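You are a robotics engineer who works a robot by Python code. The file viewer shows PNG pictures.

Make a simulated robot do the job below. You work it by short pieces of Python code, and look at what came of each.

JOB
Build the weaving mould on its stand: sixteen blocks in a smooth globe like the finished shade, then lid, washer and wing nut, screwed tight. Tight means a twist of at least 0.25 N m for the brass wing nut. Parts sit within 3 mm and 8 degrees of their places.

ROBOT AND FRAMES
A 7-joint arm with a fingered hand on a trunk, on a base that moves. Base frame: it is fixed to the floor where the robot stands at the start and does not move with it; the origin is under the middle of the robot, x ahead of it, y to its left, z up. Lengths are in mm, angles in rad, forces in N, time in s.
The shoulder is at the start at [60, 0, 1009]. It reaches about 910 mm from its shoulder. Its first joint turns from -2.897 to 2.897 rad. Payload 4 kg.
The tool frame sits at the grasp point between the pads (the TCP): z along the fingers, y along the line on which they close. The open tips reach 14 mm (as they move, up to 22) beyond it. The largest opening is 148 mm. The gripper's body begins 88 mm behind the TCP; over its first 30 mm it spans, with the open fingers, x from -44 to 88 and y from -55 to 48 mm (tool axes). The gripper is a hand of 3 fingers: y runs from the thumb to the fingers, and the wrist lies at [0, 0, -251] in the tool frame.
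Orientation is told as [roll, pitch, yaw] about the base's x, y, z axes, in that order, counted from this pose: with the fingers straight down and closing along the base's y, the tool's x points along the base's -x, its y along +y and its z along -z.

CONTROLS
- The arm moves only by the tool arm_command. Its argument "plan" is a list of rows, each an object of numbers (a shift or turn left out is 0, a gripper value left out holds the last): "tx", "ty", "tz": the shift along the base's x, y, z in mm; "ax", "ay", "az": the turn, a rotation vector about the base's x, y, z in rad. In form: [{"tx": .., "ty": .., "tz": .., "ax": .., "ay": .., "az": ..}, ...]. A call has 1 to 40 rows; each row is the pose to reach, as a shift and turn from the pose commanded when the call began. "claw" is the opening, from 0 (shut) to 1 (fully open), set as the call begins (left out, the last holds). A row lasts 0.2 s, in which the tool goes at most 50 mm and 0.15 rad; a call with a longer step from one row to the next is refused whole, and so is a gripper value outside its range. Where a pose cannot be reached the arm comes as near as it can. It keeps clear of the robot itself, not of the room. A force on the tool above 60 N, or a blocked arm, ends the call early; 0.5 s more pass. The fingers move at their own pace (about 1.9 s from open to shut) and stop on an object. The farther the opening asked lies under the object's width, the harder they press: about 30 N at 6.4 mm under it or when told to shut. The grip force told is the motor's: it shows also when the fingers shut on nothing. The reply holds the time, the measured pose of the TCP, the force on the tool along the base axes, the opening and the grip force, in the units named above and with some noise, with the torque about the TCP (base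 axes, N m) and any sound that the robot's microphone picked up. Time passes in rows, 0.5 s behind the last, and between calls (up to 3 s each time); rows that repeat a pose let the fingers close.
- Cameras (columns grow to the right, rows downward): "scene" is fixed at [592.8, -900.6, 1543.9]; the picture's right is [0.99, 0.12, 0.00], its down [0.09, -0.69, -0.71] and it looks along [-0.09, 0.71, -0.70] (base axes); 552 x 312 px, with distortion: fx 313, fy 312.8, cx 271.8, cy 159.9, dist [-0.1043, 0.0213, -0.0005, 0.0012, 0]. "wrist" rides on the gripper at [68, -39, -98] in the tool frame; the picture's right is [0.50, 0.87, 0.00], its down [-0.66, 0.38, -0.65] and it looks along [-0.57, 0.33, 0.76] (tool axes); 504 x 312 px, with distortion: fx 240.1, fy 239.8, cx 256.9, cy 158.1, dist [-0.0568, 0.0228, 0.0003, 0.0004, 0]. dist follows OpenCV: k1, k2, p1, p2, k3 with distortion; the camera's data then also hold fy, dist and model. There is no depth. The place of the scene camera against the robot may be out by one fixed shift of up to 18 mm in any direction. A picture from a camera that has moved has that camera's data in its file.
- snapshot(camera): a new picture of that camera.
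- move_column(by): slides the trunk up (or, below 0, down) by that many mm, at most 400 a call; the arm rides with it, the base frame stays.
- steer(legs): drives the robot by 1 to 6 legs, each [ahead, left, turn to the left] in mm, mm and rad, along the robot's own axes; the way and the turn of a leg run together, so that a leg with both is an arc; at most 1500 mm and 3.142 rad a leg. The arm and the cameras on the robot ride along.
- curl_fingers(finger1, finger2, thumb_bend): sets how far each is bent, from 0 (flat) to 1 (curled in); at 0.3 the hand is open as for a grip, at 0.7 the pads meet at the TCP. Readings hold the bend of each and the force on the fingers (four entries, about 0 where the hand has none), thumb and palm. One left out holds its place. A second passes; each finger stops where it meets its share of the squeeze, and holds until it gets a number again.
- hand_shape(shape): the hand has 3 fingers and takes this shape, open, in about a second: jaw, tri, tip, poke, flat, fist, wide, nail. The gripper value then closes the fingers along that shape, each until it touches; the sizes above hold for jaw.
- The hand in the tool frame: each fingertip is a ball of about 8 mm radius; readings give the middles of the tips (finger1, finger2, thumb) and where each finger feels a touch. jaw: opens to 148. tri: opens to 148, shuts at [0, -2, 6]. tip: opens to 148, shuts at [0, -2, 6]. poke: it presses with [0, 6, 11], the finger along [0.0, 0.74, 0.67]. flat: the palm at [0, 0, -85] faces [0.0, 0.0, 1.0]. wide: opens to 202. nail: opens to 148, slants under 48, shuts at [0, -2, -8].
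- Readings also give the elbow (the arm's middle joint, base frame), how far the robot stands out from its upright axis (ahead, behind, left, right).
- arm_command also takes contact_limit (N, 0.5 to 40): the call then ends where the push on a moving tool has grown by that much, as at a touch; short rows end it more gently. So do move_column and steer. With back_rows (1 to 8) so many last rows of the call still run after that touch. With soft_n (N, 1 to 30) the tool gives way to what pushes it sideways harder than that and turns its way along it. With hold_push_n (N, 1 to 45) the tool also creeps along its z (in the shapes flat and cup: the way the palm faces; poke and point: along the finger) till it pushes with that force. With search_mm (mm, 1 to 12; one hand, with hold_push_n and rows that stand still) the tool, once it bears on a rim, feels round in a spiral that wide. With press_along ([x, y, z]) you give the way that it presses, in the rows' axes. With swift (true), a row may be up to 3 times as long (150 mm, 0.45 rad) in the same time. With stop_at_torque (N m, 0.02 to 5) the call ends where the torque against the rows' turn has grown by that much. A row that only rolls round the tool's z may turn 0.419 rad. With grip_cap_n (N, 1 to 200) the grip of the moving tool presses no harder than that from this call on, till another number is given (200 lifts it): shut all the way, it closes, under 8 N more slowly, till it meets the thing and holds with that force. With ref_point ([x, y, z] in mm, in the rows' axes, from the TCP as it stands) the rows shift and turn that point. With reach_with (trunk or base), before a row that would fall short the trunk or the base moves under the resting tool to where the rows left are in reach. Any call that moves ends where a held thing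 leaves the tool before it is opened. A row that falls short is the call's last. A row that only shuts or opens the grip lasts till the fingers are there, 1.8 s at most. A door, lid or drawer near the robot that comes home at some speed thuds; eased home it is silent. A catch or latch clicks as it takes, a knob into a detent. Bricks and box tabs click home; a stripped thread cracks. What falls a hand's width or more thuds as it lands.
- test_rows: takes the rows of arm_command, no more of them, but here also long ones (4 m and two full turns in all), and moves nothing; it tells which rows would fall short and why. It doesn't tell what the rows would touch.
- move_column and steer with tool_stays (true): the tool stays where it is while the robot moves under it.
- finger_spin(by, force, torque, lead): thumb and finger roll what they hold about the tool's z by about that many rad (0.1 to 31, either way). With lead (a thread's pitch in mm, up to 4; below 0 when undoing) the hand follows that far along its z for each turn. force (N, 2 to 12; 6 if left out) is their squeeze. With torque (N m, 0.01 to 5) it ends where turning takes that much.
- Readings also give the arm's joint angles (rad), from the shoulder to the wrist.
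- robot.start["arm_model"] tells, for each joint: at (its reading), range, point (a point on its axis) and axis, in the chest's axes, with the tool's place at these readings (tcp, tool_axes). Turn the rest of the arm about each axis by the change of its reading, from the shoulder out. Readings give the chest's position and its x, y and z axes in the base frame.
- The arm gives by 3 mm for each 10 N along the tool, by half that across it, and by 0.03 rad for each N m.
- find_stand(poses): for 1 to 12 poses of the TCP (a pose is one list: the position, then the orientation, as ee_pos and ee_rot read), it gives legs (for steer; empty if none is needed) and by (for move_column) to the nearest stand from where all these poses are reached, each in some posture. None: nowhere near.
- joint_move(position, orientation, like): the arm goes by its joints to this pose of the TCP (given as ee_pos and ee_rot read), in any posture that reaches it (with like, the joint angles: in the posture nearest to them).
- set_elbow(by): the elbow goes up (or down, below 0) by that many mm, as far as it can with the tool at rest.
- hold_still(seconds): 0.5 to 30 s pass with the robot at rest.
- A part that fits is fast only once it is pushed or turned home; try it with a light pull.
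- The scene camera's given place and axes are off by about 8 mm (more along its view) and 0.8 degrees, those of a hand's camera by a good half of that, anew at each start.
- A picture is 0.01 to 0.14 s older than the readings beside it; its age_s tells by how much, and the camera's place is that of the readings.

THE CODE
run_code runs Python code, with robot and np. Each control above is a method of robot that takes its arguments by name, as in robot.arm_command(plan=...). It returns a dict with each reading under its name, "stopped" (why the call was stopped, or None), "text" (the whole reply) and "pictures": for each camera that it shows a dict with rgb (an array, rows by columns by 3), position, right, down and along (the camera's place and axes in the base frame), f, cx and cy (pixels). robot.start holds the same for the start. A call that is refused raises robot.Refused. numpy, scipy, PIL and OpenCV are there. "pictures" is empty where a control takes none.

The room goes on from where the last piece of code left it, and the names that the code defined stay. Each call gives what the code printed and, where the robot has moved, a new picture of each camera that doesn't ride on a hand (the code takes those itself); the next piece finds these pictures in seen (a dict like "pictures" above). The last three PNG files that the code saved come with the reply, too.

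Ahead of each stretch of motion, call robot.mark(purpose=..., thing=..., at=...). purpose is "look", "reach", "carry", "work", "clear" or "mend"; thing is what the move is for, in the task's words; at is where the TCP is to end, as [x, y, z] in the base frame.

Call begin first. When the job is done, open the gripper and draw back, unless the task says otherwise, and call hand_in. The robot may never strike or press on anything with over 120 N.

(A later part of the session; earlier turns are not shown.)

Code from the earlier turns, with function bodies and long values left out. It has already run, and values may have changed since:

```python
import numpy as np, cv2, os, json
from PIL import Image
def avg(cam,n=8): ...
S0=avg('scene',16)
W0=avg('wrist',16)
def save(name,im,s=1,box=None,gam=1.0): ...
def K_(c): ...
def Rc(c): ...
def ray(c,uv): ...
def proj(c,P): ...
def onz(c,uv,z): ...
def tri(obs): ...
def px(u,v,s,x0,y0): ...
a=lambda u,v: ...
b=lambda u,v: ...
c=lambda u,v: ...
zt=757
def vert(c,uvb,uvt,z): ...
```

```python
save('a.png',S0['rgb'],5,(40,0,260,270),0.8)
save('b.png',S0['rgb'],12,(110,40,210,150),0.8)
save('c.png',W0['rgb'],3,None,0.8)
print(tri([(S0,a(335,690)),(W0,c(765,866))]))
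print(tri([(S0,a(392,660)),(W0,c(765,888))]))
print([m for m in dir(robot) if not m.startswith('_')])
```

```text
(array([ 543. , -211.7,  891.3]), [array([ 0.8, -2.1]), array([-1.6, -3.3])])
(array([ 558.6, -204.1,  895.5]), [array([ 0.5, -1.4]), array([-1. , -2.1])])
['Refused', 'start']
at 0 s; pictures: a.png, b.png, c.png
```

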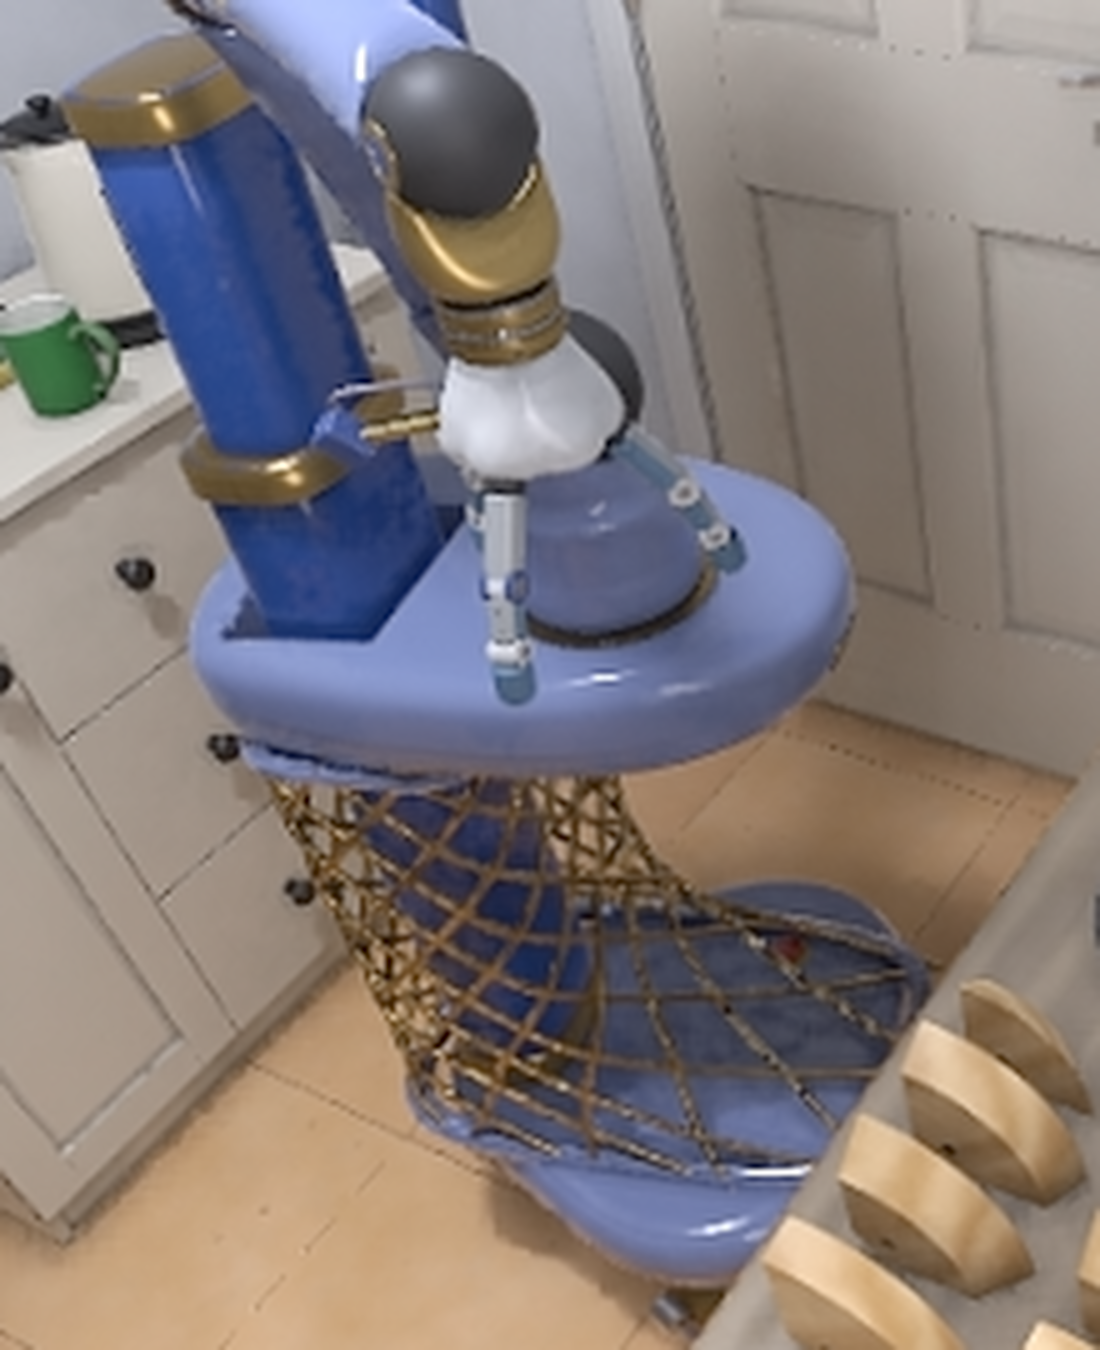

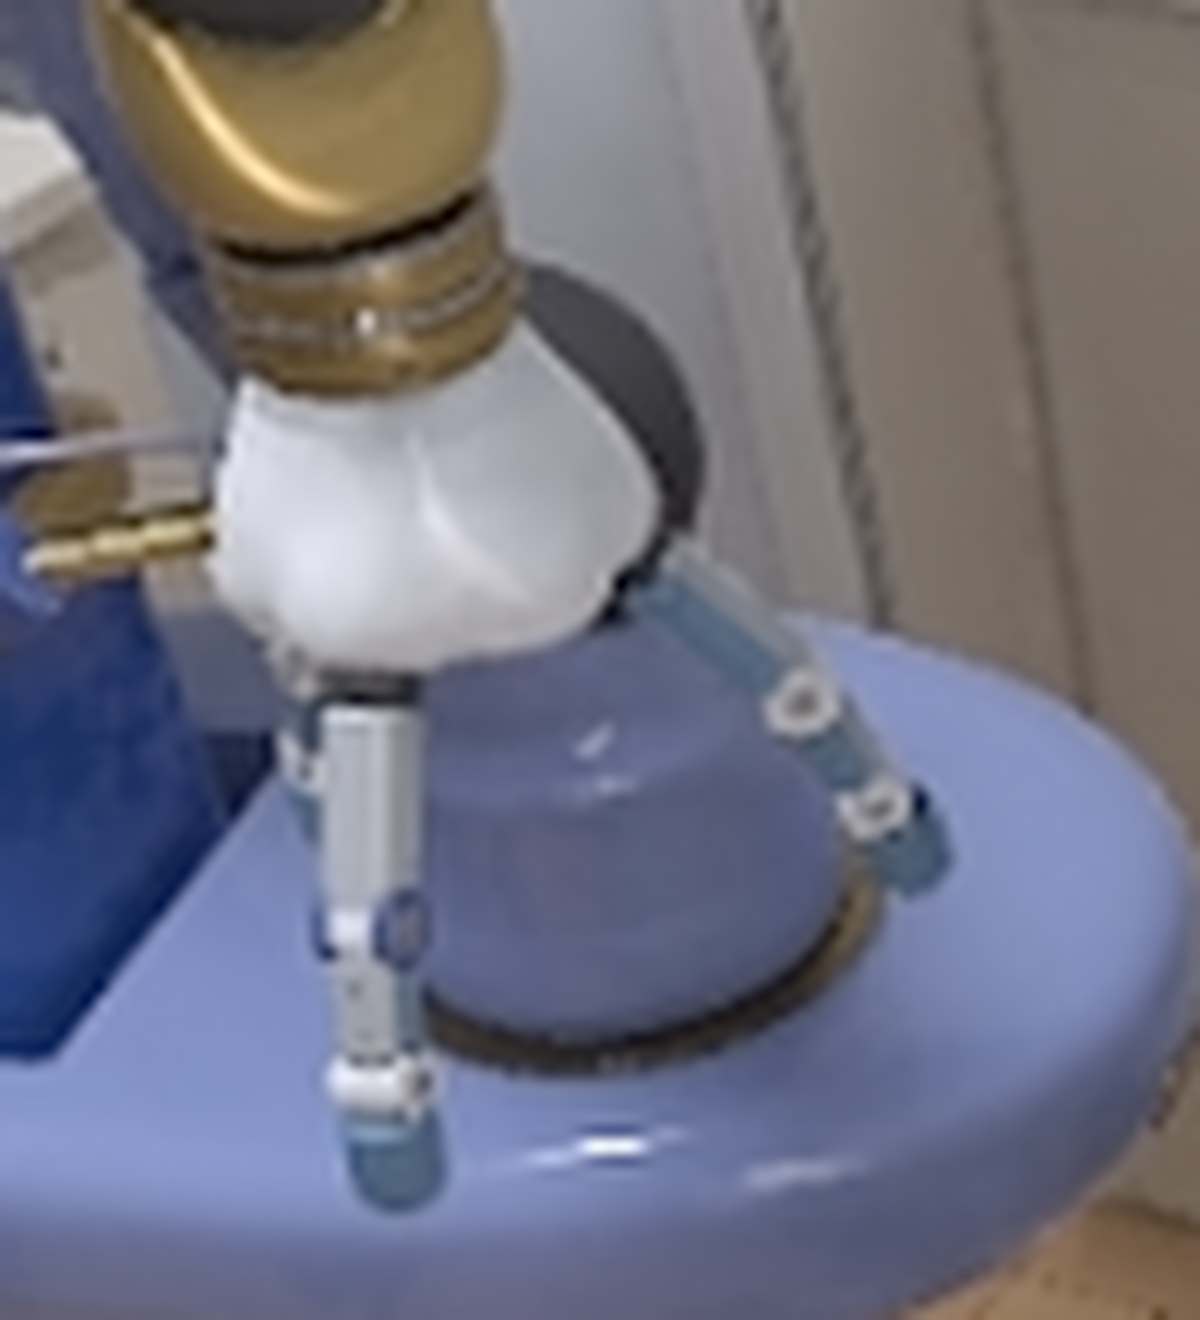

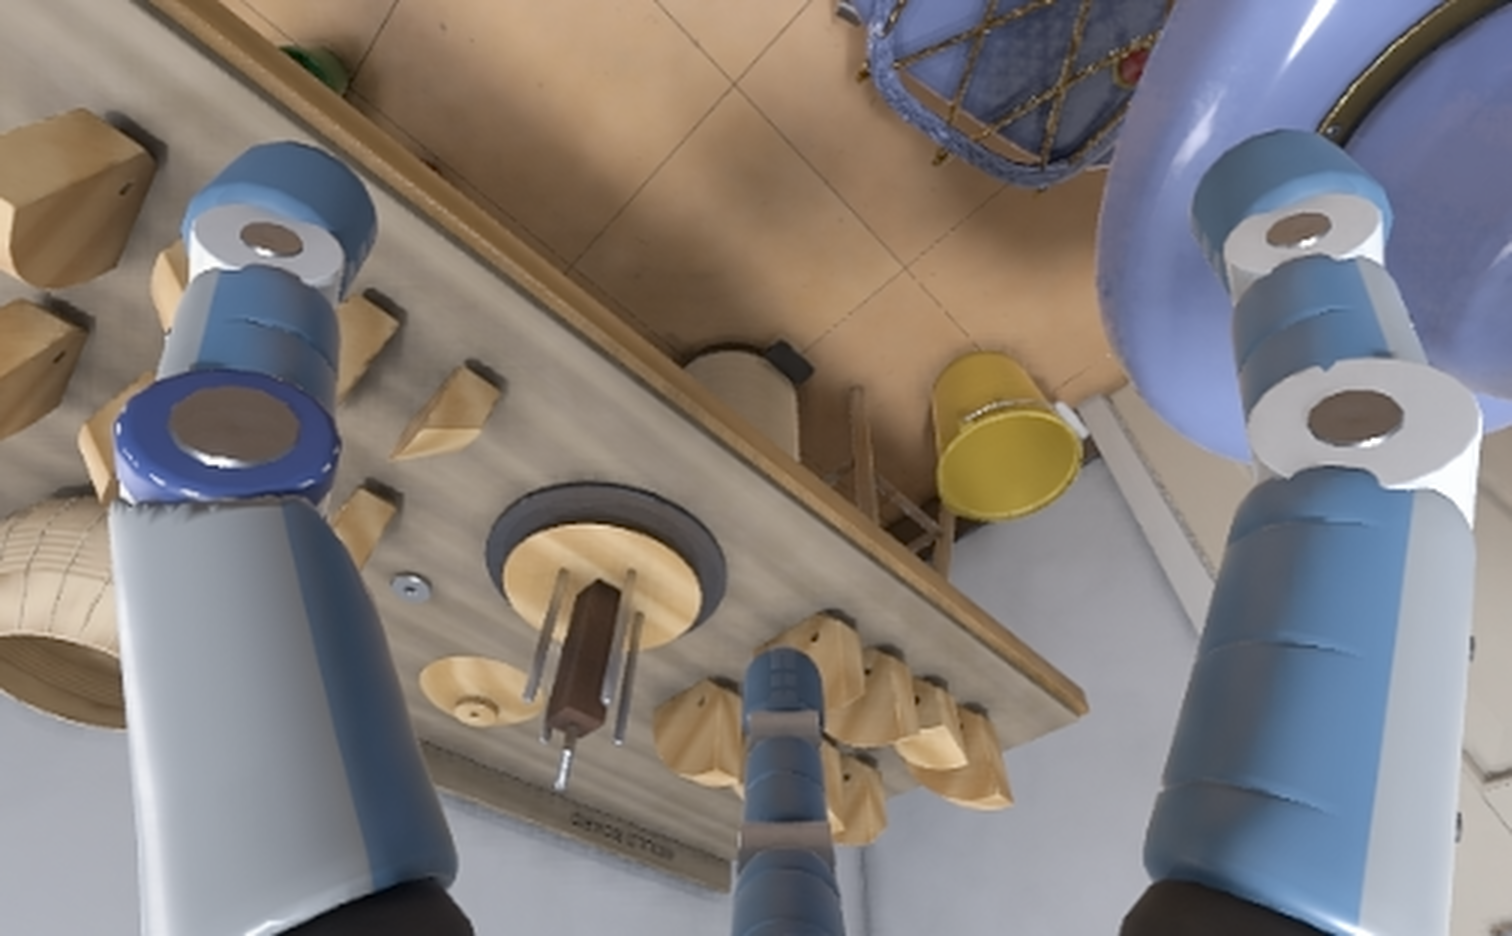

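```python
from scipy.spatial.transform import Rotation as Ro
from scipy.optimize import least_squares
r=robot.snapshot(camera='wrist'); print(r.keys())
for i in range(4):
    p=robot.snapshot(camera='wrist')['pictures']['wrist']; print(p['position'],p['along'].tolist(),p['age_s'], p['rgb'].mean())
R0=np.diag([-1.,1,-1])
def Rof(rpy): return Ro.from_euler('xyz',rpy).as_matrix()@R0
def rpyof(R): return Ro.from_matrix(R@R0.T).as_euler('xyz')
def rv(v): return Ro.from_rotvec(np.array(v,float)).as_matrix()
def lg(R): return Ro.from_matrix(R).as_rotvec()
def Rz(a): return rv([0,0,a])
AM=robot.start['arm_model']
Q0=np.array(AM['at']);PT=np.array(AM['point']);AX=np.array(AM['axis']);AX/=np.linalg.norm(AX,axis=1,keepdims=True);RG=np.array(AM['range'])
def rod_(ax,t):
    Kx=np.array([[0,-ax[2],ax[1]],[ax[2],0,-ax[0]],[-ax[1],ax[0],0]]);return np.eye(3)+np.sin(t)*Kx+(1-np.cos(t))*Kx@Kx
def fk(q,full=False):
    R=np.eye(3);t=np.zeros(3);ps=[];axs=[]
    for i in range(7):
        ps.append(R@PT[i]+t);axs.append(R@AX[i])
        Ri=rod_(AX[i],q[i]-Q0[i]); t=t+R@(PT[i]-Ri@PT[i]); R=R@Ri
    p=R@np.array(AM['tcp'])+t; Rt=R@np.array(AM['tool_axes']).T
    return (p,Rt,np.array(ps),np.array(axs)) if full else (p,Rt)
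print(fk(np.zeros(7),True))
t=robot.test_rows(plan=[{'tx':200,'ty':-200,'tz':-50}]);print(t)
print(robot.find_stand(poses=[[520,-590,830,0,0,0.77],[700,100,830,0,0,0.77]]))
# robot disc outline
print(onz(S0,[px(855,580,5,40,0),px(600,675,5,40,0),px(192,640,5,40,0),px(600,635,5,40,0)],830))
for z in (800,830,860): print(z,onz(W0,[px(1098,270,3,0,0),px(1170,0,3,0,0),px(1190,430,3,0,0)],z).tolist())
```

```text
dict_keys(['stopped', 'text', 'taken', 'pictures'])
[ 124.3 -303.5 1142.6] [0.5673, 0.3274, -0.7556] 0.034 98.20440111585945
[ 124.3 -303.5 1142.6] [0.5673, 0.3274, -0.7556] 0.034 107.0116631054131
[ 124.3 -303.5 1142.6] [0.5673, 0.3274, -0.7556] 0.034 104.05784281305115
[ 124.3 -303.5 1142.6] [0.5673, 0.3274, -0.7556] 0.034 108.57440052231719
(array([ 60.1,   0. , 910.9]), array([[ 0., -1., -0.],
       [ 1.,  0.,  0.],
       [-0., -0.,  1.]]), array([[  60. ,    0. , -161.7],
       [  60.1,   -0. ,    0.2],
       [  60.1,    0. ,  101.2],
       [  96.6,   -0.1,  336.8],
       [  60.1,    0. ,  440.3],
       [  60.1,    0. ,  660.2],
       [  60.1,    0. ,  730.2]]), array([[-0.,  0., -1.],
       [ 0.,  1., -0.],
       [-0., -0.,  1.],
       [ 0.,  1., -0.],
       [-0., -0.,  1.],
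       [ 0.,  1., -0.],
       [-0.,  0.,  1.]]))
{'stopped': None, 'text': 'every row is in reach\nfingertips at the last pose, as now bent (base frame): [[322.0, -425.0, 989.0], [464.0, -425.0, 989.0], [393.0, -548.0, 989.0]]', 'every row is in reach': '', 'fingertips at the last pose, as now bent (base frame)': [[322.0, -425.0, 989.0], [464.0, -425.0, 989.0], [393.0, -548.0, 989.0]], 'pictures': {}}
{'stopped': None, 'text': 'legs: [[225.0, -150.0, 0.0]]\nby: 100.0', 'legs': [[225.0, -150.0, 0.0]], 'by': 100.0, 'pictures': {}}
[[ 238.6   34.1  830. ]
 [  83.6  -98.8  830. ]
 [-255.6  -95.4  830. ]
 [  65.6  -54.2  830. ]]
800 [[177.8115503909226, -80.5787116255062, 800.0], [77.59973947246581, -143.28837608766565, 800.0], [222.84910641778498, 45.970388555660236, 800.0]]
830 [[173.12577540047403, -100.09896454796629, 830.0], [81.68907927347583, -157.31741495914852, 830.0], [214.21958746701574, 15.368778349385309, 830.0]]
860 [[168.44000041002548, -119.61921747042632, 860.0], [85.77841907448583, -171.3464538306314, 860.0], [205.59006851624645, -15.232831856889675, 860.0]]
at 0 s; pictures: scene
```

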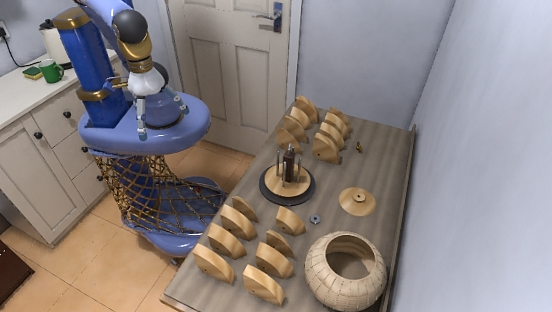

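```python
import pickle
class St: pass
G=St(); G.p=np.array(robot.start['ee_pos'],float); G.R=Rof(robot.start['ee_rot']); G.r=robot.start; G.log=[]
def rows_from(poses,p0=None,Rs=None):
    p0=G.p if p0 is None else p0; Rs=G.R if Rs is None else Rs
    out=[]
    for p,R in poses:
        d=p-p0; w=lg(R@Rs.T)
        out.append(dict(tx=float(d[0]),ty=float(d[1]),tz=float(d[2]),ax=float(w[0]),ay=float(w[1]),az=float(w[2])))
    return out
def path(wps,v=42,w=0.125,blend=40,start=None,ease=True):
    """smooth rows through waypoints [(p,R),..]; corners rounded"""
    P=[(G.p,G.R) if start is None else start]+[(np.array(p,float),R) for p,R in wps]
    dense=[P[0]]
    for (p0,Ra),(p1,Rb) in zip(P[:-1],P[1:]):
        d=lg(Rb@Ra.T); L=max(np.linalg.norm(p1-p0)/v,np.linalg.norm(d)/w); n=max(1,int(np.ceil(L*20)))
        for i in range(1,n+1): dense.append((p0+(p1-p0)*i/n,rv(d*i/n)@Ra))
    k=int(blend/v*20/2) if len(wps)>1 else 0
    if k>0:
        sm=[]
        for i in range(len(dense)):
            h=min(k,i,len(dense)-1-i); seg=dense[i-h:i+h+1]; Ri=dense[i][1]
            sm.append((np.mean([s[0] for s in seg],0),rv(np.mean([lg(s[1]@Ri.T) for s in seg],0))@Ri))
        dense=sm
    N=len(dense)-1; T=N/20
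    if ease:
        n=max(2,int(np.ceil(T+1.5))); sp=np.ones(n); sp[0]=0.5; sp[-1]=0.35
        if n>3: sp[-2]=0.75
    else:
        n=max(1,int(np.ceil(T))); sp=np.ones(n)
    s=np.cumsum(sp)/sp.sum()*N
    out=[]
    for x in s:
        i=min(int(x),N-1); f=x-i; (p0,Ra),(p1,Rb)=dense[i],dense[i+1]
        out.append((p0+(p1-p0)*f,rv(lg(Rb@Ra.T)*f)@Ra))
    return out
def show(r,keys=('time_s','stopped','ee_pos','ee_rot','wrist_force','moment','width','grip_force','fingertips','finger forces','joint angles')):
    print('; '.join(f'{k}={r[k]}' for k in keys if k in r))
def meas(r=None):
    r=G.r if r is None else r; return np.array(r['ee_pos'],float),Rof(r['ee_rot'])
def run(poses,quiet=False,**kw):
    r=robot.arm_command(plan=rows_from(poses),**kw); G.r=r
    if r['stopped'] is None: G.p,G.R=poses[-1][0].copy(),poses[-1][1].copy()
    else: G.p,G.R=meas(r)
    G.log.append({k:v for k,v in r.items() if k!='pictures'})
    if not quiet: show(r)
    return r
def test(poses):
    t=robot.test_rows(plan=rows_from(poses[-40:] if len(poses)<=40 else poses[::2]));return t['text']
VIEWS={'W0':W0}; W0['ee']=meas(robot.start)
def look(name,n=6):
    v=avg('wrist',n); v['ee']=meas(); v['r']={k:x for k,x in G.r.items() if k!='pictures'}; VIEWS[name]=v; return v
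def Rd(yaw): return Rof([0,0,np.radians(yaw)])
tgt=np.array([400,-480,985.])
ps=path([(tgt,Rd(-46))]); print(len(ps),test(ps))
robot.mark(purpose='look',thing='blocks',at=tgt.tolist())
r=run(ps,claw=0.4); print(r['text']); print(r['pictures'].keys())
v=look('V1'); save('a.png',v['rgb'],3,None,0.8)
```

```text
9 every row is in reach
fingertips at the last pose, as now bent (base frame): [[381.0, -402.0, 980.0], [480.0, -504.0, 980.0], [342.0, -538.0, 980.0]]
time_s=2.6; stopped=None; ee_pos=[401.6, -482.0, 986.2]; ee_rot=[0.001, -0.001, -0.801]; wrist_force=[-0.8, -0.4, -0.4]; moment=[-0.03, -0.05, -0.05]; width=58.1; grip_force=0.1; fingertips=[[32.0, 18.4, 6.1], [-31.2, 17.8, 5.6], [-0.1, -37.9, 6.0]]; finger forces=[0.1, 0.0, 0.0, 0.0, 0.1, 0.0]; joint angles=[-1.826, -0.942, -2.161, 0.831, -0.738, 1.634, -1.422]
time_s: 2.6
ee_pos: [401.6, -482.0, 986.2]
ee_rot: [0.001, -0.001, -0.801]
wrist_force: [-0.8, -0.4, -0.4]
moment: [-0.03, -0.05, -0.05]
width: 58.1
grip_force: 0.1
shape: jaw
bend: [0.54, 0.54, 0.54]
finger forces: [0.1, 0.0, 0.0, 0.0, 0.1, 0.0]
fingertips: [[32.0, 18.4, 6.1], [-31.2, 17.8, 5.6], [-0.1, -37.9, 6.0]]
joint angles: [-1.826, -0.942, -2.161, 0.831, -0.738, 1.634, -1.422]
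elbow: [160.3, -268.5, 1187.7]
joints allow a turn about the tool's z of: [4.538, -1.571]
trunk travel left (down, up): [-444.0, 146.0]
robot x, y, heading: [-2.4, -0.1, -0.001]
stands out: [474.0, 285.0, 316.0, 541.0]
chest position: [-0.6, -1.0, 1007.2]
chest axes: [[1.0, 0.0, 0.0002], [0.0, 1.0, 0.0], [-0.0002, 0.0, 1.0]]
dict_keys([])
at 3 s; pictures: scene, a.png
```

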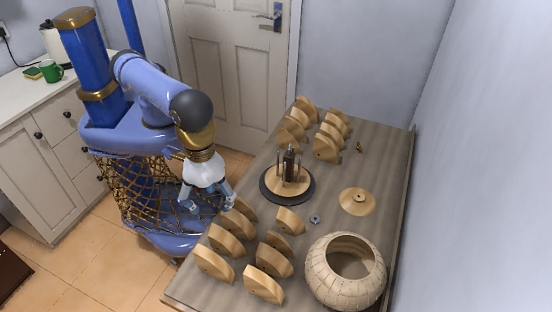

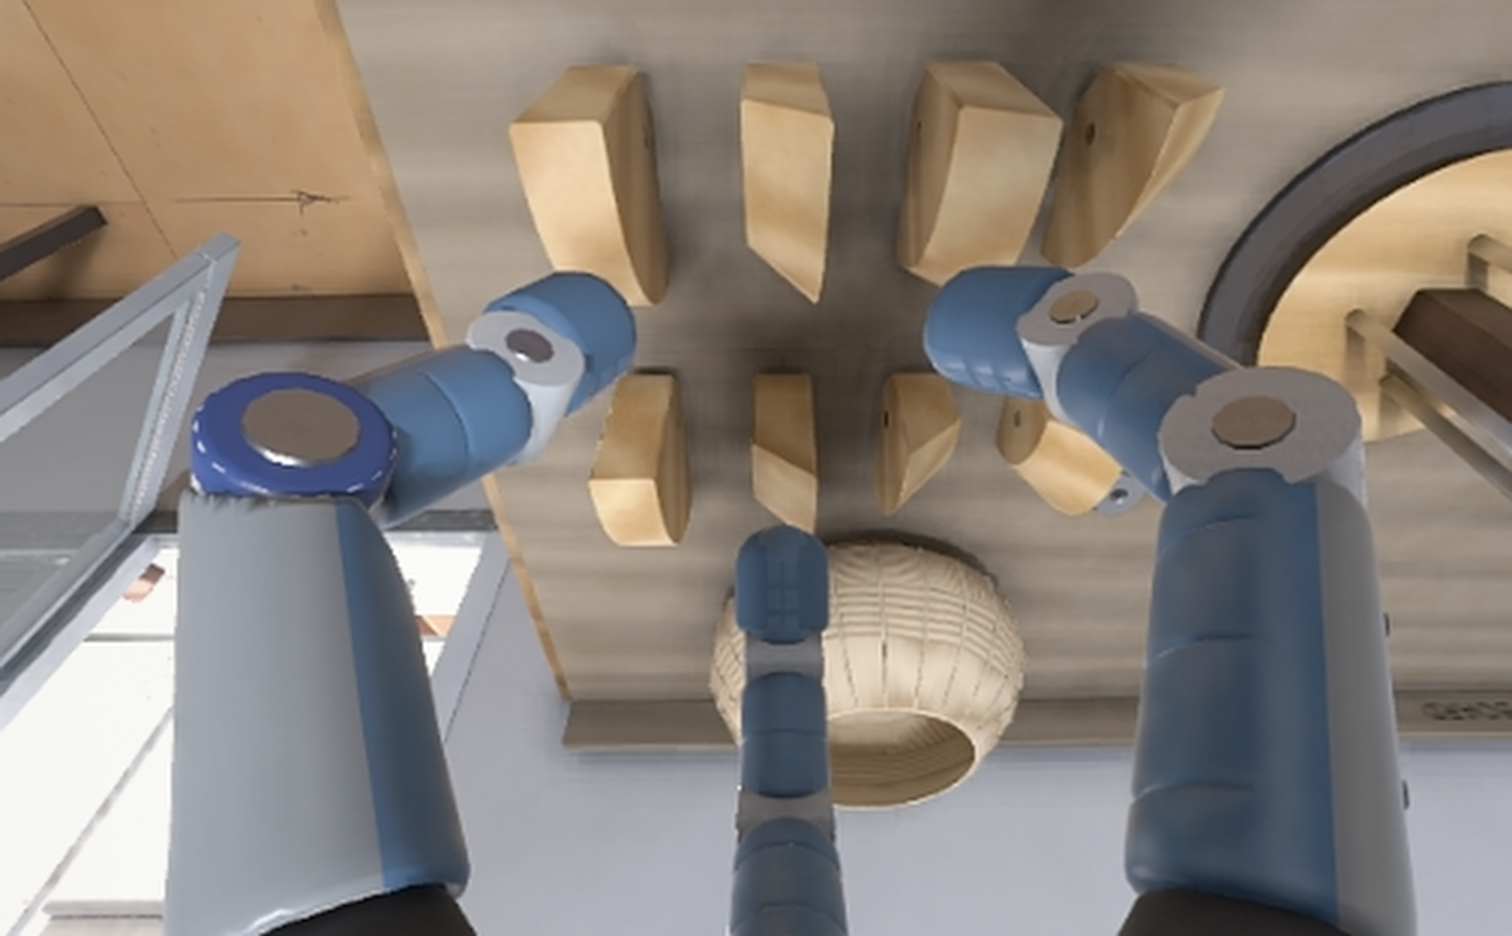

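```python
G.p=G.p+np.array([1.2,-1.7,1.5])
C0=np.array([559,-204,0.]); th=np.radians(-16); U=np.array([np.cos(th),np.sin(th),0]); V=np.array([-np.sin(th),np.cos(th),0]); Z=np.array([0,0,1.])
def T(u,v,z): return C0+u*U+v*V+z*Z
def Ti(P): P=np.array(P,float); return np.stack([(P-C0)@U,(P-C0)@V,P[...,2]],-1)
tgt=T(-85,-25,985)
ps=path([(tgt,Rd(-46))]); print(len(ps),test(ps))
robot.mark(purpose='look',thing='stand',at=tgt.tolist())
r=run(ps); print(G.p)
v=look('V2'); save('a.png',v['rgb'],3,None,0.8)
tgt=T(-75,265,985)
ps=path([(tgt,Rd(-46))]); print(len(ps),test(ps))
robot.mark(purpose='look',thing='blocks',at=tgt.tolist())
r=run(ps); print(G.p)
v=look('V3'); save('b.png',v['rgb'],3,None,0.8)
```

```text
9 every row is in reach
fingertips at the last pose, as now bent (base frame): [[461.0, -169.0, 979.0], [505.0, -215.0, 979.0], [443.0, -231.0, 979.0]]
time_s=4.9; stopped=None; ee_pos=[471.9, -203.6, 984.9]; ee_rot=[0.001, -0.005, -0.8]; wrist_force=[0.4, 0.6, 0.8]; moment=[0.02, 0.0, 0.05]; width=58.1; grip_force=0.0; fingertips=[[32.0, 18.4, 6.1], [-31.2, 17.8, 5.6], [-0.1, -37.9, 6.0]]; finger forces=[0.1, 0.0, 0.0, 0.0, 0.0, 0.0]; joint angles=[-1.866, -0.578, -1.962, 1.606, -0.55, 1.328, -0.789]
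[ 470.4 -204.6  985. ]
9 every row is in reach
fingertips at the last pose, as now bent (base frame): [[550.0, 107.0, 979.0], [595.0, 61.0, 979.0], [532.0, 45.0, 979.0]]
time_s=7.2; stopped=None; ee_pos=[559.6, 71.8, 984.7]; ee_rot=[0.001, -0.003, -0.8]; wrist_force=[-0.1, 1.1, 0.1]; moment=[0.05, -0.02, -0.01]; width=58.1; grip_force=0.0; fingertips=[[32.0, 18.4, 6.1], [-31.2, 17.8, 5.6], [-0.1, -37.9, 6.0]]; finger forces=[0.1, 0.0, 0.0, 0.0, 0.0, 0.0]; joint angles=[-2.63, -0.686, -2.066, 1.398, -0.606, 1.405, -0.206]
[559.9  71.4 985. ]
at 7 s; pictures: scene, a.png, b.png
```

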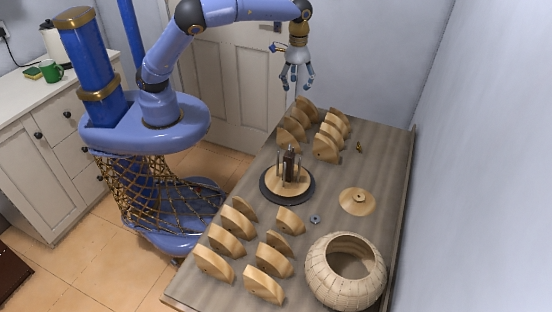

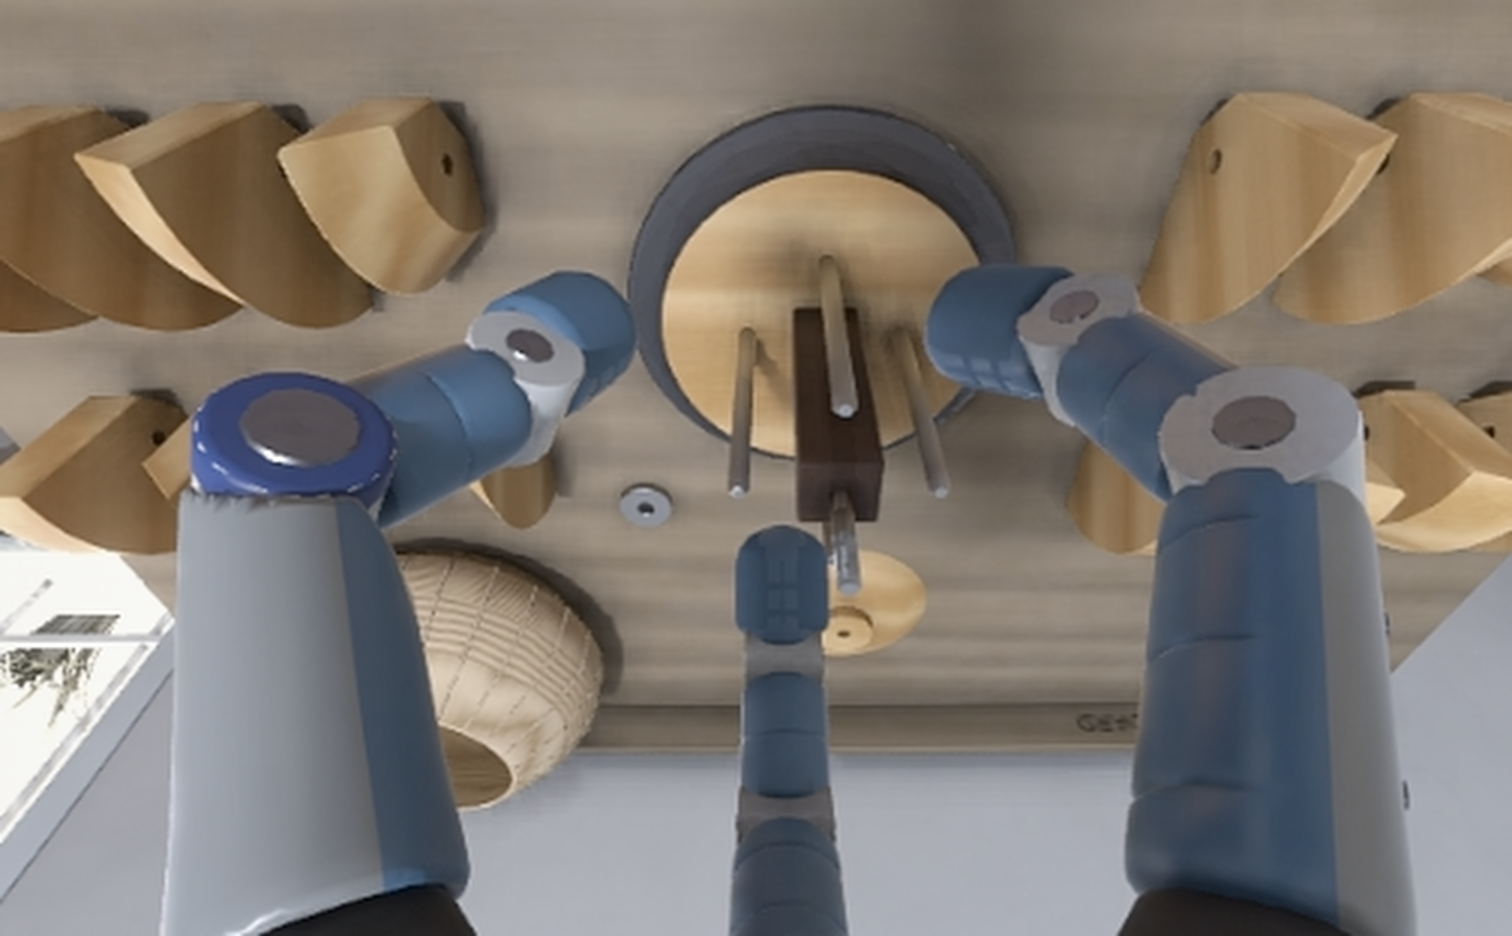

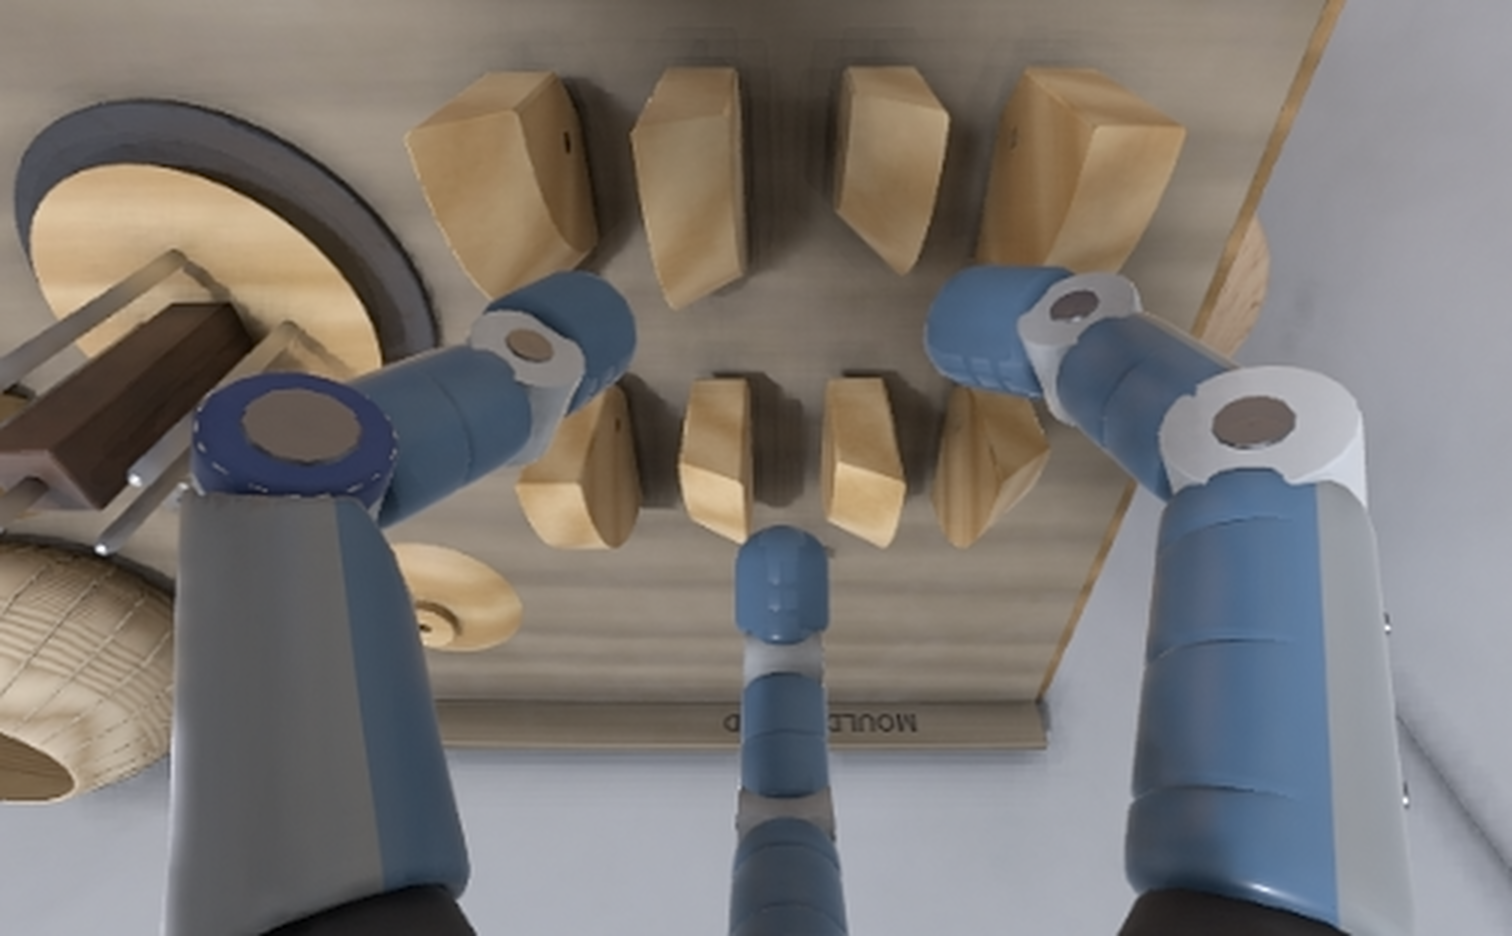

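```python
np.set_printoptions(precision=2,suppress=True,linewidth=170)
for n,v in VIEWS.items():
    p,R=v['ee']; print(n,R.T@(v['position']-p),(Rc(v)@R).round(4).tolist())
HEp=np.mean([v['ee'][1].T@(v['position']-v['ee'][0]) for v in VIEWS.values()],0)
HER=Ro.from_matrix([(Rc(v)@v['ee'][1]).T for v in VIEWS.values()]).mean().as_matrix() # cam axes as columns in tool
VIEWS['W0']['cmd']=(np.array([193.4,-265.7,1045.6]),Rd(0))
VIEWS['V1']['cmd']=(np.array([401.2,-481.7,986.5]),Rd(-46)); VIEWS['V2']['cmd']=(T(-85,-25,985),Rd(-46)); VIEWS['V3']['cmd']=(T(-75,265,985),Rd(-46))
def wcam(v,he,dp=np.zeros(6),pose=None):
    if pose is None:
        p=(v['ee'][0]+v['cmd'][0])/2; R=rv(lg(v['ee'][1]@v['cmd'][1].T)*0.6)@v['cmd'][1]
    else: p,R=pose
    p=p+dp[:3]; R=rv(dp[3:])@R
    M=R@rv(he[3:])@HER
    c=dict(v); c['position']=p+R@(HEp+he[:3]); c['right'],c['down'],c['along']=M.T; return c
def scam(se):
    c=dict(S0); M=rv(se[3:])@Rc(S0).T; c['position']=S0['position']+se[:3]; c['right'],c['down'],c['along']=M.T; return c
t3=lambda u,v:px(u,v,3,0,0)
OBS=[]
def ob(view,blk,f,**k):
    for n,q in k.items(): OBS.append((view,blk,n,f(*q)))
ob('V1','N0',t3,cm=(567,68),cp=(638,66),tm=(511,124),tp=(602,121),hp=(647,138))
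ob('V1','N1',t3,cm=(745,63),cp=(818,64),tm=(741,98),tp=(833,122),em=(747,243),ep=(818,302))
ob('V1','N2',t3,cm=(928,62),cp=(996,62),tm=(960,107),tp=(1062,120),em=(900,265),hm=(919,131))
ob('V1','N3',t3,cm=(1113,64),cp=(1178,66),tm=(1189,98),tp=(1223,90),hm=(1090,133))
ob('V1','F0',t3,cm=(620,376),cp=(678,375),tm=(588,480),tp=(655,478))
ob('V1','F1',t3,cm=(757,374),cp=(808,375),tm=(753,443),tp=(812,471))
ob('V1','F2',t3,cm=(888,375),cp=(938,375),tm=(908,452),tp=(960,425),hm=(885,419))
ob('V1','F3',t3,hm=(1018,419))
ob('V2','N3',t3,cm=(368,99),cp=(430,98),tm=(278,152),tp=(392,127),hp=(447,165),ep=(482,228))
ob('V2','N2',t3,cp=(255,103),tm=(76,156),tp=(131,167))
ob('V2','N4',t3,cm=(1238,95),cp=(1300,94),tm=(1361,148),tp=(1397,135),hm=(1215,160))
ob('V2','F0',t3) 
ob('V3','N4',t3,cm=(487,73),cp=(553,72),tm=(405,137),tp=(515,110),ep=(597,240),hp=(567,143))
ob('V3','N5',t3,cm=(668,68),cp=(737,68),tm=(632,134),tp=(730,112),ep=(746,272))
ob('V3','N6',t3,cm=(848,67),cp=(915,67),tm=(866,90),tp=(948,115),em=(836,205),ep=(905,275))
ob('V3','N7',t3,cm=(1027,68),cp=(1095,70),tm=(1094,126),tp=(1186,128),hm=(1013,138))
ob('V3','F4',t3,tm=(516,484),tp=(585,485),hp=(618,424))
ob('V3','F5',t3,cm=(695,380),cp=(748,379),tm=(680,460),tp=(740,480))
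ob('V3','F6',t3,cm=(828,379),cp=(882,378),tm=(836,462),tp=(905,483))
ob('V3','F7',t3,tm=(1000,467),tp=(1048,445))
ob('S','N0',b,tm=(78,640),tp=(130,555),em=(458,965),hm=(203,822))
ob('S','N1',b,tm=(228,475),tp=(272,350),em=(500,715),ep=(620,660),hm=(325,605))
ob('S','N2',b,tm=(355,262),tp=(395,162),em=(640,532),ep=(722,480),hm=(447,420))
ob('S','N3',b,tm=(473,95),em=(735,350))
ob('S','F0',b,tm=(578,858),tp=(630,763),em=(955,1180),hm=(683,1030))
ob('S','F1',b,tm=(706,668),tp=(750,540),em=(985,908),hm=(788,797))
ob('S','F2',b,tm=(815,440),em=(1092,705),hm=(885,590))
ob('S','F3',b,tm=(912,298),tp=(950,182),em=(1098,485),ep=(1210,435),hm=(988,402))
ob('S','F4',a,tm=(645,495),tp=(665,450),em=(868,765),hm=(687,665))
ob('S','F5',a,tm=(697,410),tp=(725,342))
ob('S','F6',a,tm=(748,310),tp=(775,243))
ob('S','F7',a,tm=(803,195))
ob('S','N4',a,tm=(275,397),hm=(322,562),em=(510,655))
ob('S','N5',a,tm=(342,290),em=(565,550))
ob('S','N6',a,tm=(402,265),tp=(432,188))
ob('S','N7',a,tm=(465,110),em=(665,350))
wb=lambda u,v:px(u,v,10,205,190)
ob('W0','N4',wb,hm=(667,223)); ob('W0','N5',wb,hm=(842,340)); ob('W0','N6',wb,hm=(1008,432),tm=(1100,520),tp=(1175,645)); ob('W0','N7',wb,tm=(1275,748),tp=(1328,780))
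ob('W0','F4',wb,hm=(288,438),tm=(338,662)); ob('W0','F7',wb,hm=(772,690))
ob('S','st',a,r2t=(285,630),r3t=(347,745),r1t=(432,598),r0t=(505,698),stud=(402,558))
ob('W0','st',c,r2t=(808,855),r3t=(705,852),r1t=(825,910),r0t=(726,908),stud=(746,968))
ob('V2','st',t3,r2t=(845,410),r3t=(738,491),r1t=(940,492),stud=(849,586),p0=(799,463),p1=(882,463),p2=(877,521),p3=(799,520),q0=(794,309),q1=(858,309))
ob('V3','st',t3,r1t=(103,549),p1=(52,455),p2=(99,509),q1=(227,304),q0=(170,304))
BN=[f'N{i}' for i in range(8)]+[f'F{i}' for i in range(8)]
VN=['W0','V1','V2','V3']
def unpack(x):
    d=dict(he=x[0:6],se=x[6:12],zt=x[12],t=x[13],c=x[14],h=x[15],st=x[16:25],dp={n:x[25+6*i:31+6*i] for i,n in enumerate(VN)})
    o=25+6*len(VN); d['B']={n:x[o+5*i:o+5*i+5] for i,n in enumerate(BN)}; return d
def bpt(d,n,k):
    if n=='st':
        cx,cy,yw,rr,zr,hw,zp,zs,zpl=d['st']; Rs=Rz(yw); o=np.array([cx,cy,0])
        if k[0]=='r': i=int(k[1]); return o+Rz(yw+i*np.pi/2)@[rr,0,zr]
        if k=='stud': return o+[0,0,zs]
        sx,sy={'0':(-1,-1),'1':(-1,1),'2':(1,1),'3':(1,-1)}[k[1]]
        return o+Rs@[sx*hw,sy*hw,zp if k[0]=='p' else zpl]
    x,y,yw,Rm,Rp=d['B'][n]; s=0.5 if k[1]=='p' else -0.5; r=Rp if k[1]=='p' else Rm
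    e={'c':(0,d['c']),'t':(0,r),'e':(r,0),'h':(d['h'],d['h'])}[k[0]]
    return np.array([x,y,d['zt']])+Rz(yw)@[e[0],s*d['t'],e[1]]
def res(x):
    d=unpack(x); cams={n:wcam(VIEWS[n],d['he'],d['dp'][n]) for n in VN}; cams['S']=scam(d['se'])
    r=[(proj(cams[v],bpt(d,n,k))[0]-uv)/0.5 for v,n,k,uv in OBS]
    pr=[d['he'][:3]/3,d['he'][3:]/0.005,d['se'][:3]/10,d['se'][3:]/0.01]+[d['dp'][n]/[.6,.6,.6,.002,.002,.002] for n in VN]+[[(d['B'][n][2]-th)/0.03] for n in BN]
    return np.concatenate(r+pr)
x0=np.r_[np.zeros(12),757,28,20,25.5,559,-204,th,36,892,14,895,940,782,np.zeros(24)]
vs=[-385,-315,-245,-180,165,235,305,375]
for col in (-115,20):
    for i in range(8): x0=np.r_[x0,T(col,vs[i],0)[:2],th,95,95]
sol=least_squares(res,x0,loss='soft_l1',x_scale='jac'); D=unpack(sol.x)
print({k:D[k] for k in ('he','se','zt','t','c','h','st')}); print(np.degrees(D['st'][2]))
for n in BN: q=D['B'][n]; print(n,Ti([q[0],q[1],0])[:2],round(np.degrees(q[2]),1),q[3:])
rr=res(sol.x)[:2*len(OBS)].reshape(-1,2)*.5; print(np.sqrt((rr**2).mean()))
for o,e in zip(OBS,rr):
    if np.abs(e).max()>1.2: print(o[:3],e)
```

```text
W0 [ 68.34 -39.43 -98.42] [[0.5, 0.866, 0.001], [-0.6528, 0.3777, -0.6567], [-0.5691, 0.3276, 0.7541]]
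V1 [ 68.59 -39.73 -97.81] [[0.4987, 0.8668, -0.0005], [-0.6561, 0.3771, -0.6538], [-0.5663, 0.3264, 0.7568]]
V2 [ 68.94 -39.1  -98.99] [[0.5003, 0.8659, 0.002], [-0.6549, 0.3799, -0.6534], [-0.5665, 0.3256, 0.7571]]
V3 [ 69.99 -39.68 -97.25] [[0.5005, 0.8657, 0.0008], [-0.6545, 0.3791, -0.6542], [-0.5666, 0.3269, 0.7564]]
{'he': array([ 0.69, -1.79,  0.59, -0.  , -0.  ,  0.01]), 'se': array([ -2.39, -11.06,   8.76,   0.  ,  -0.01,  -0.  ]), 'zt': np.float64(759.120456220747), 't': np.float64(26.75657705097323), 'c': np.float64(20.652971309250454), 'h': np.float64(24.23596924563071), 'st': array([ 564.58, -208.89,   -0.29,   35.71,  894.54,   13.99,  894.69,  937.84,  786.16])}
-16.46670745320985
N0 [ -98.08 -376.38] -16.0 [97.67 96.6 ]
N1 [ -98.49 -308.64] -15.9 [ 76.71 103.02]
N2 [ -98.03 -240.42] -15.8 [84.55 97.49]
N3 [ -98.08 -171.67] -17.8 [85.57 59.54]
N4 [-97.06 167.54] -16.1 [98.36 75.24]
N5 [-97.33 236.57] -16.1 [100.98  91.99]
N6 [-96.94 304.47] -15.8 [60.   86.78]
N7 [-96.35 371.85] -16.6 [96.74 98.4 ]
F0 [  41.08 -376.45] -16.2 [99.16 98.14]
F1 [  40.98 -308.87] -15.5 [76.03 95.07]
F2 [  41.47 -242.08] -15.3 [82.95 63.17]
F3 [  42.19 -173.34] -14.8 [60.06 84.37]
F4 [ 43.26 167.63] -15.9 [97.09 97.63]
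F5 [ 42.71 235.47] -16.0 [83.35 96.57]
F6 [ 43.06 302.78] -15.8 [84.62 98.85]
F7 [ 44.77 372.34] -17.2 [88.1  71.53]
1.5545364772741213
('V1', 'N1', 'em') [ 2.05 -2.09]
('V1', 'N1', 'ep') [-2.84 -4.65]
('V1', 'N2', 'em') [-0.55 -4.14]
('V1', 'N3', 'cm') [-1.61 -0.48]
('V1', 'N3', 'tm') [-1.8   3.02]
('V1', 'N3', 'tp') [1.24 0.09]
('V1', 'F0', 'cp') [-1.56  0.26]
('V1', 'F2', 'cp') [ 1.51 -0.34]
('V2', 'N2', 'cp') [2.33 0.07]
('V2', 'N4', 'tm') [-0.18  2.88]
('V3', 'N5', 'tm') [ 0.82 -1.47]
('V3', 'N5', 'tp') [-0.65  2.54]
('V3', 'N6', 'tm') [-3.32  1.12]
('V3', 'N6', 'tp') [ 1.2  -0.29]
('V3', 'N6', 'ep') [-4.75 -4.96]
('V3', 'F4', 'tp') [-1.51 -0.33]
('S', 'N1', 'ep') [1.37 1.41]
('S', 'N5', 'tm') [-0.07 -1.37]
('V3', 'st', 'r1t') [ 10.16 -22.26]
at 7 s; pictures: none, as the robot has not moved
```

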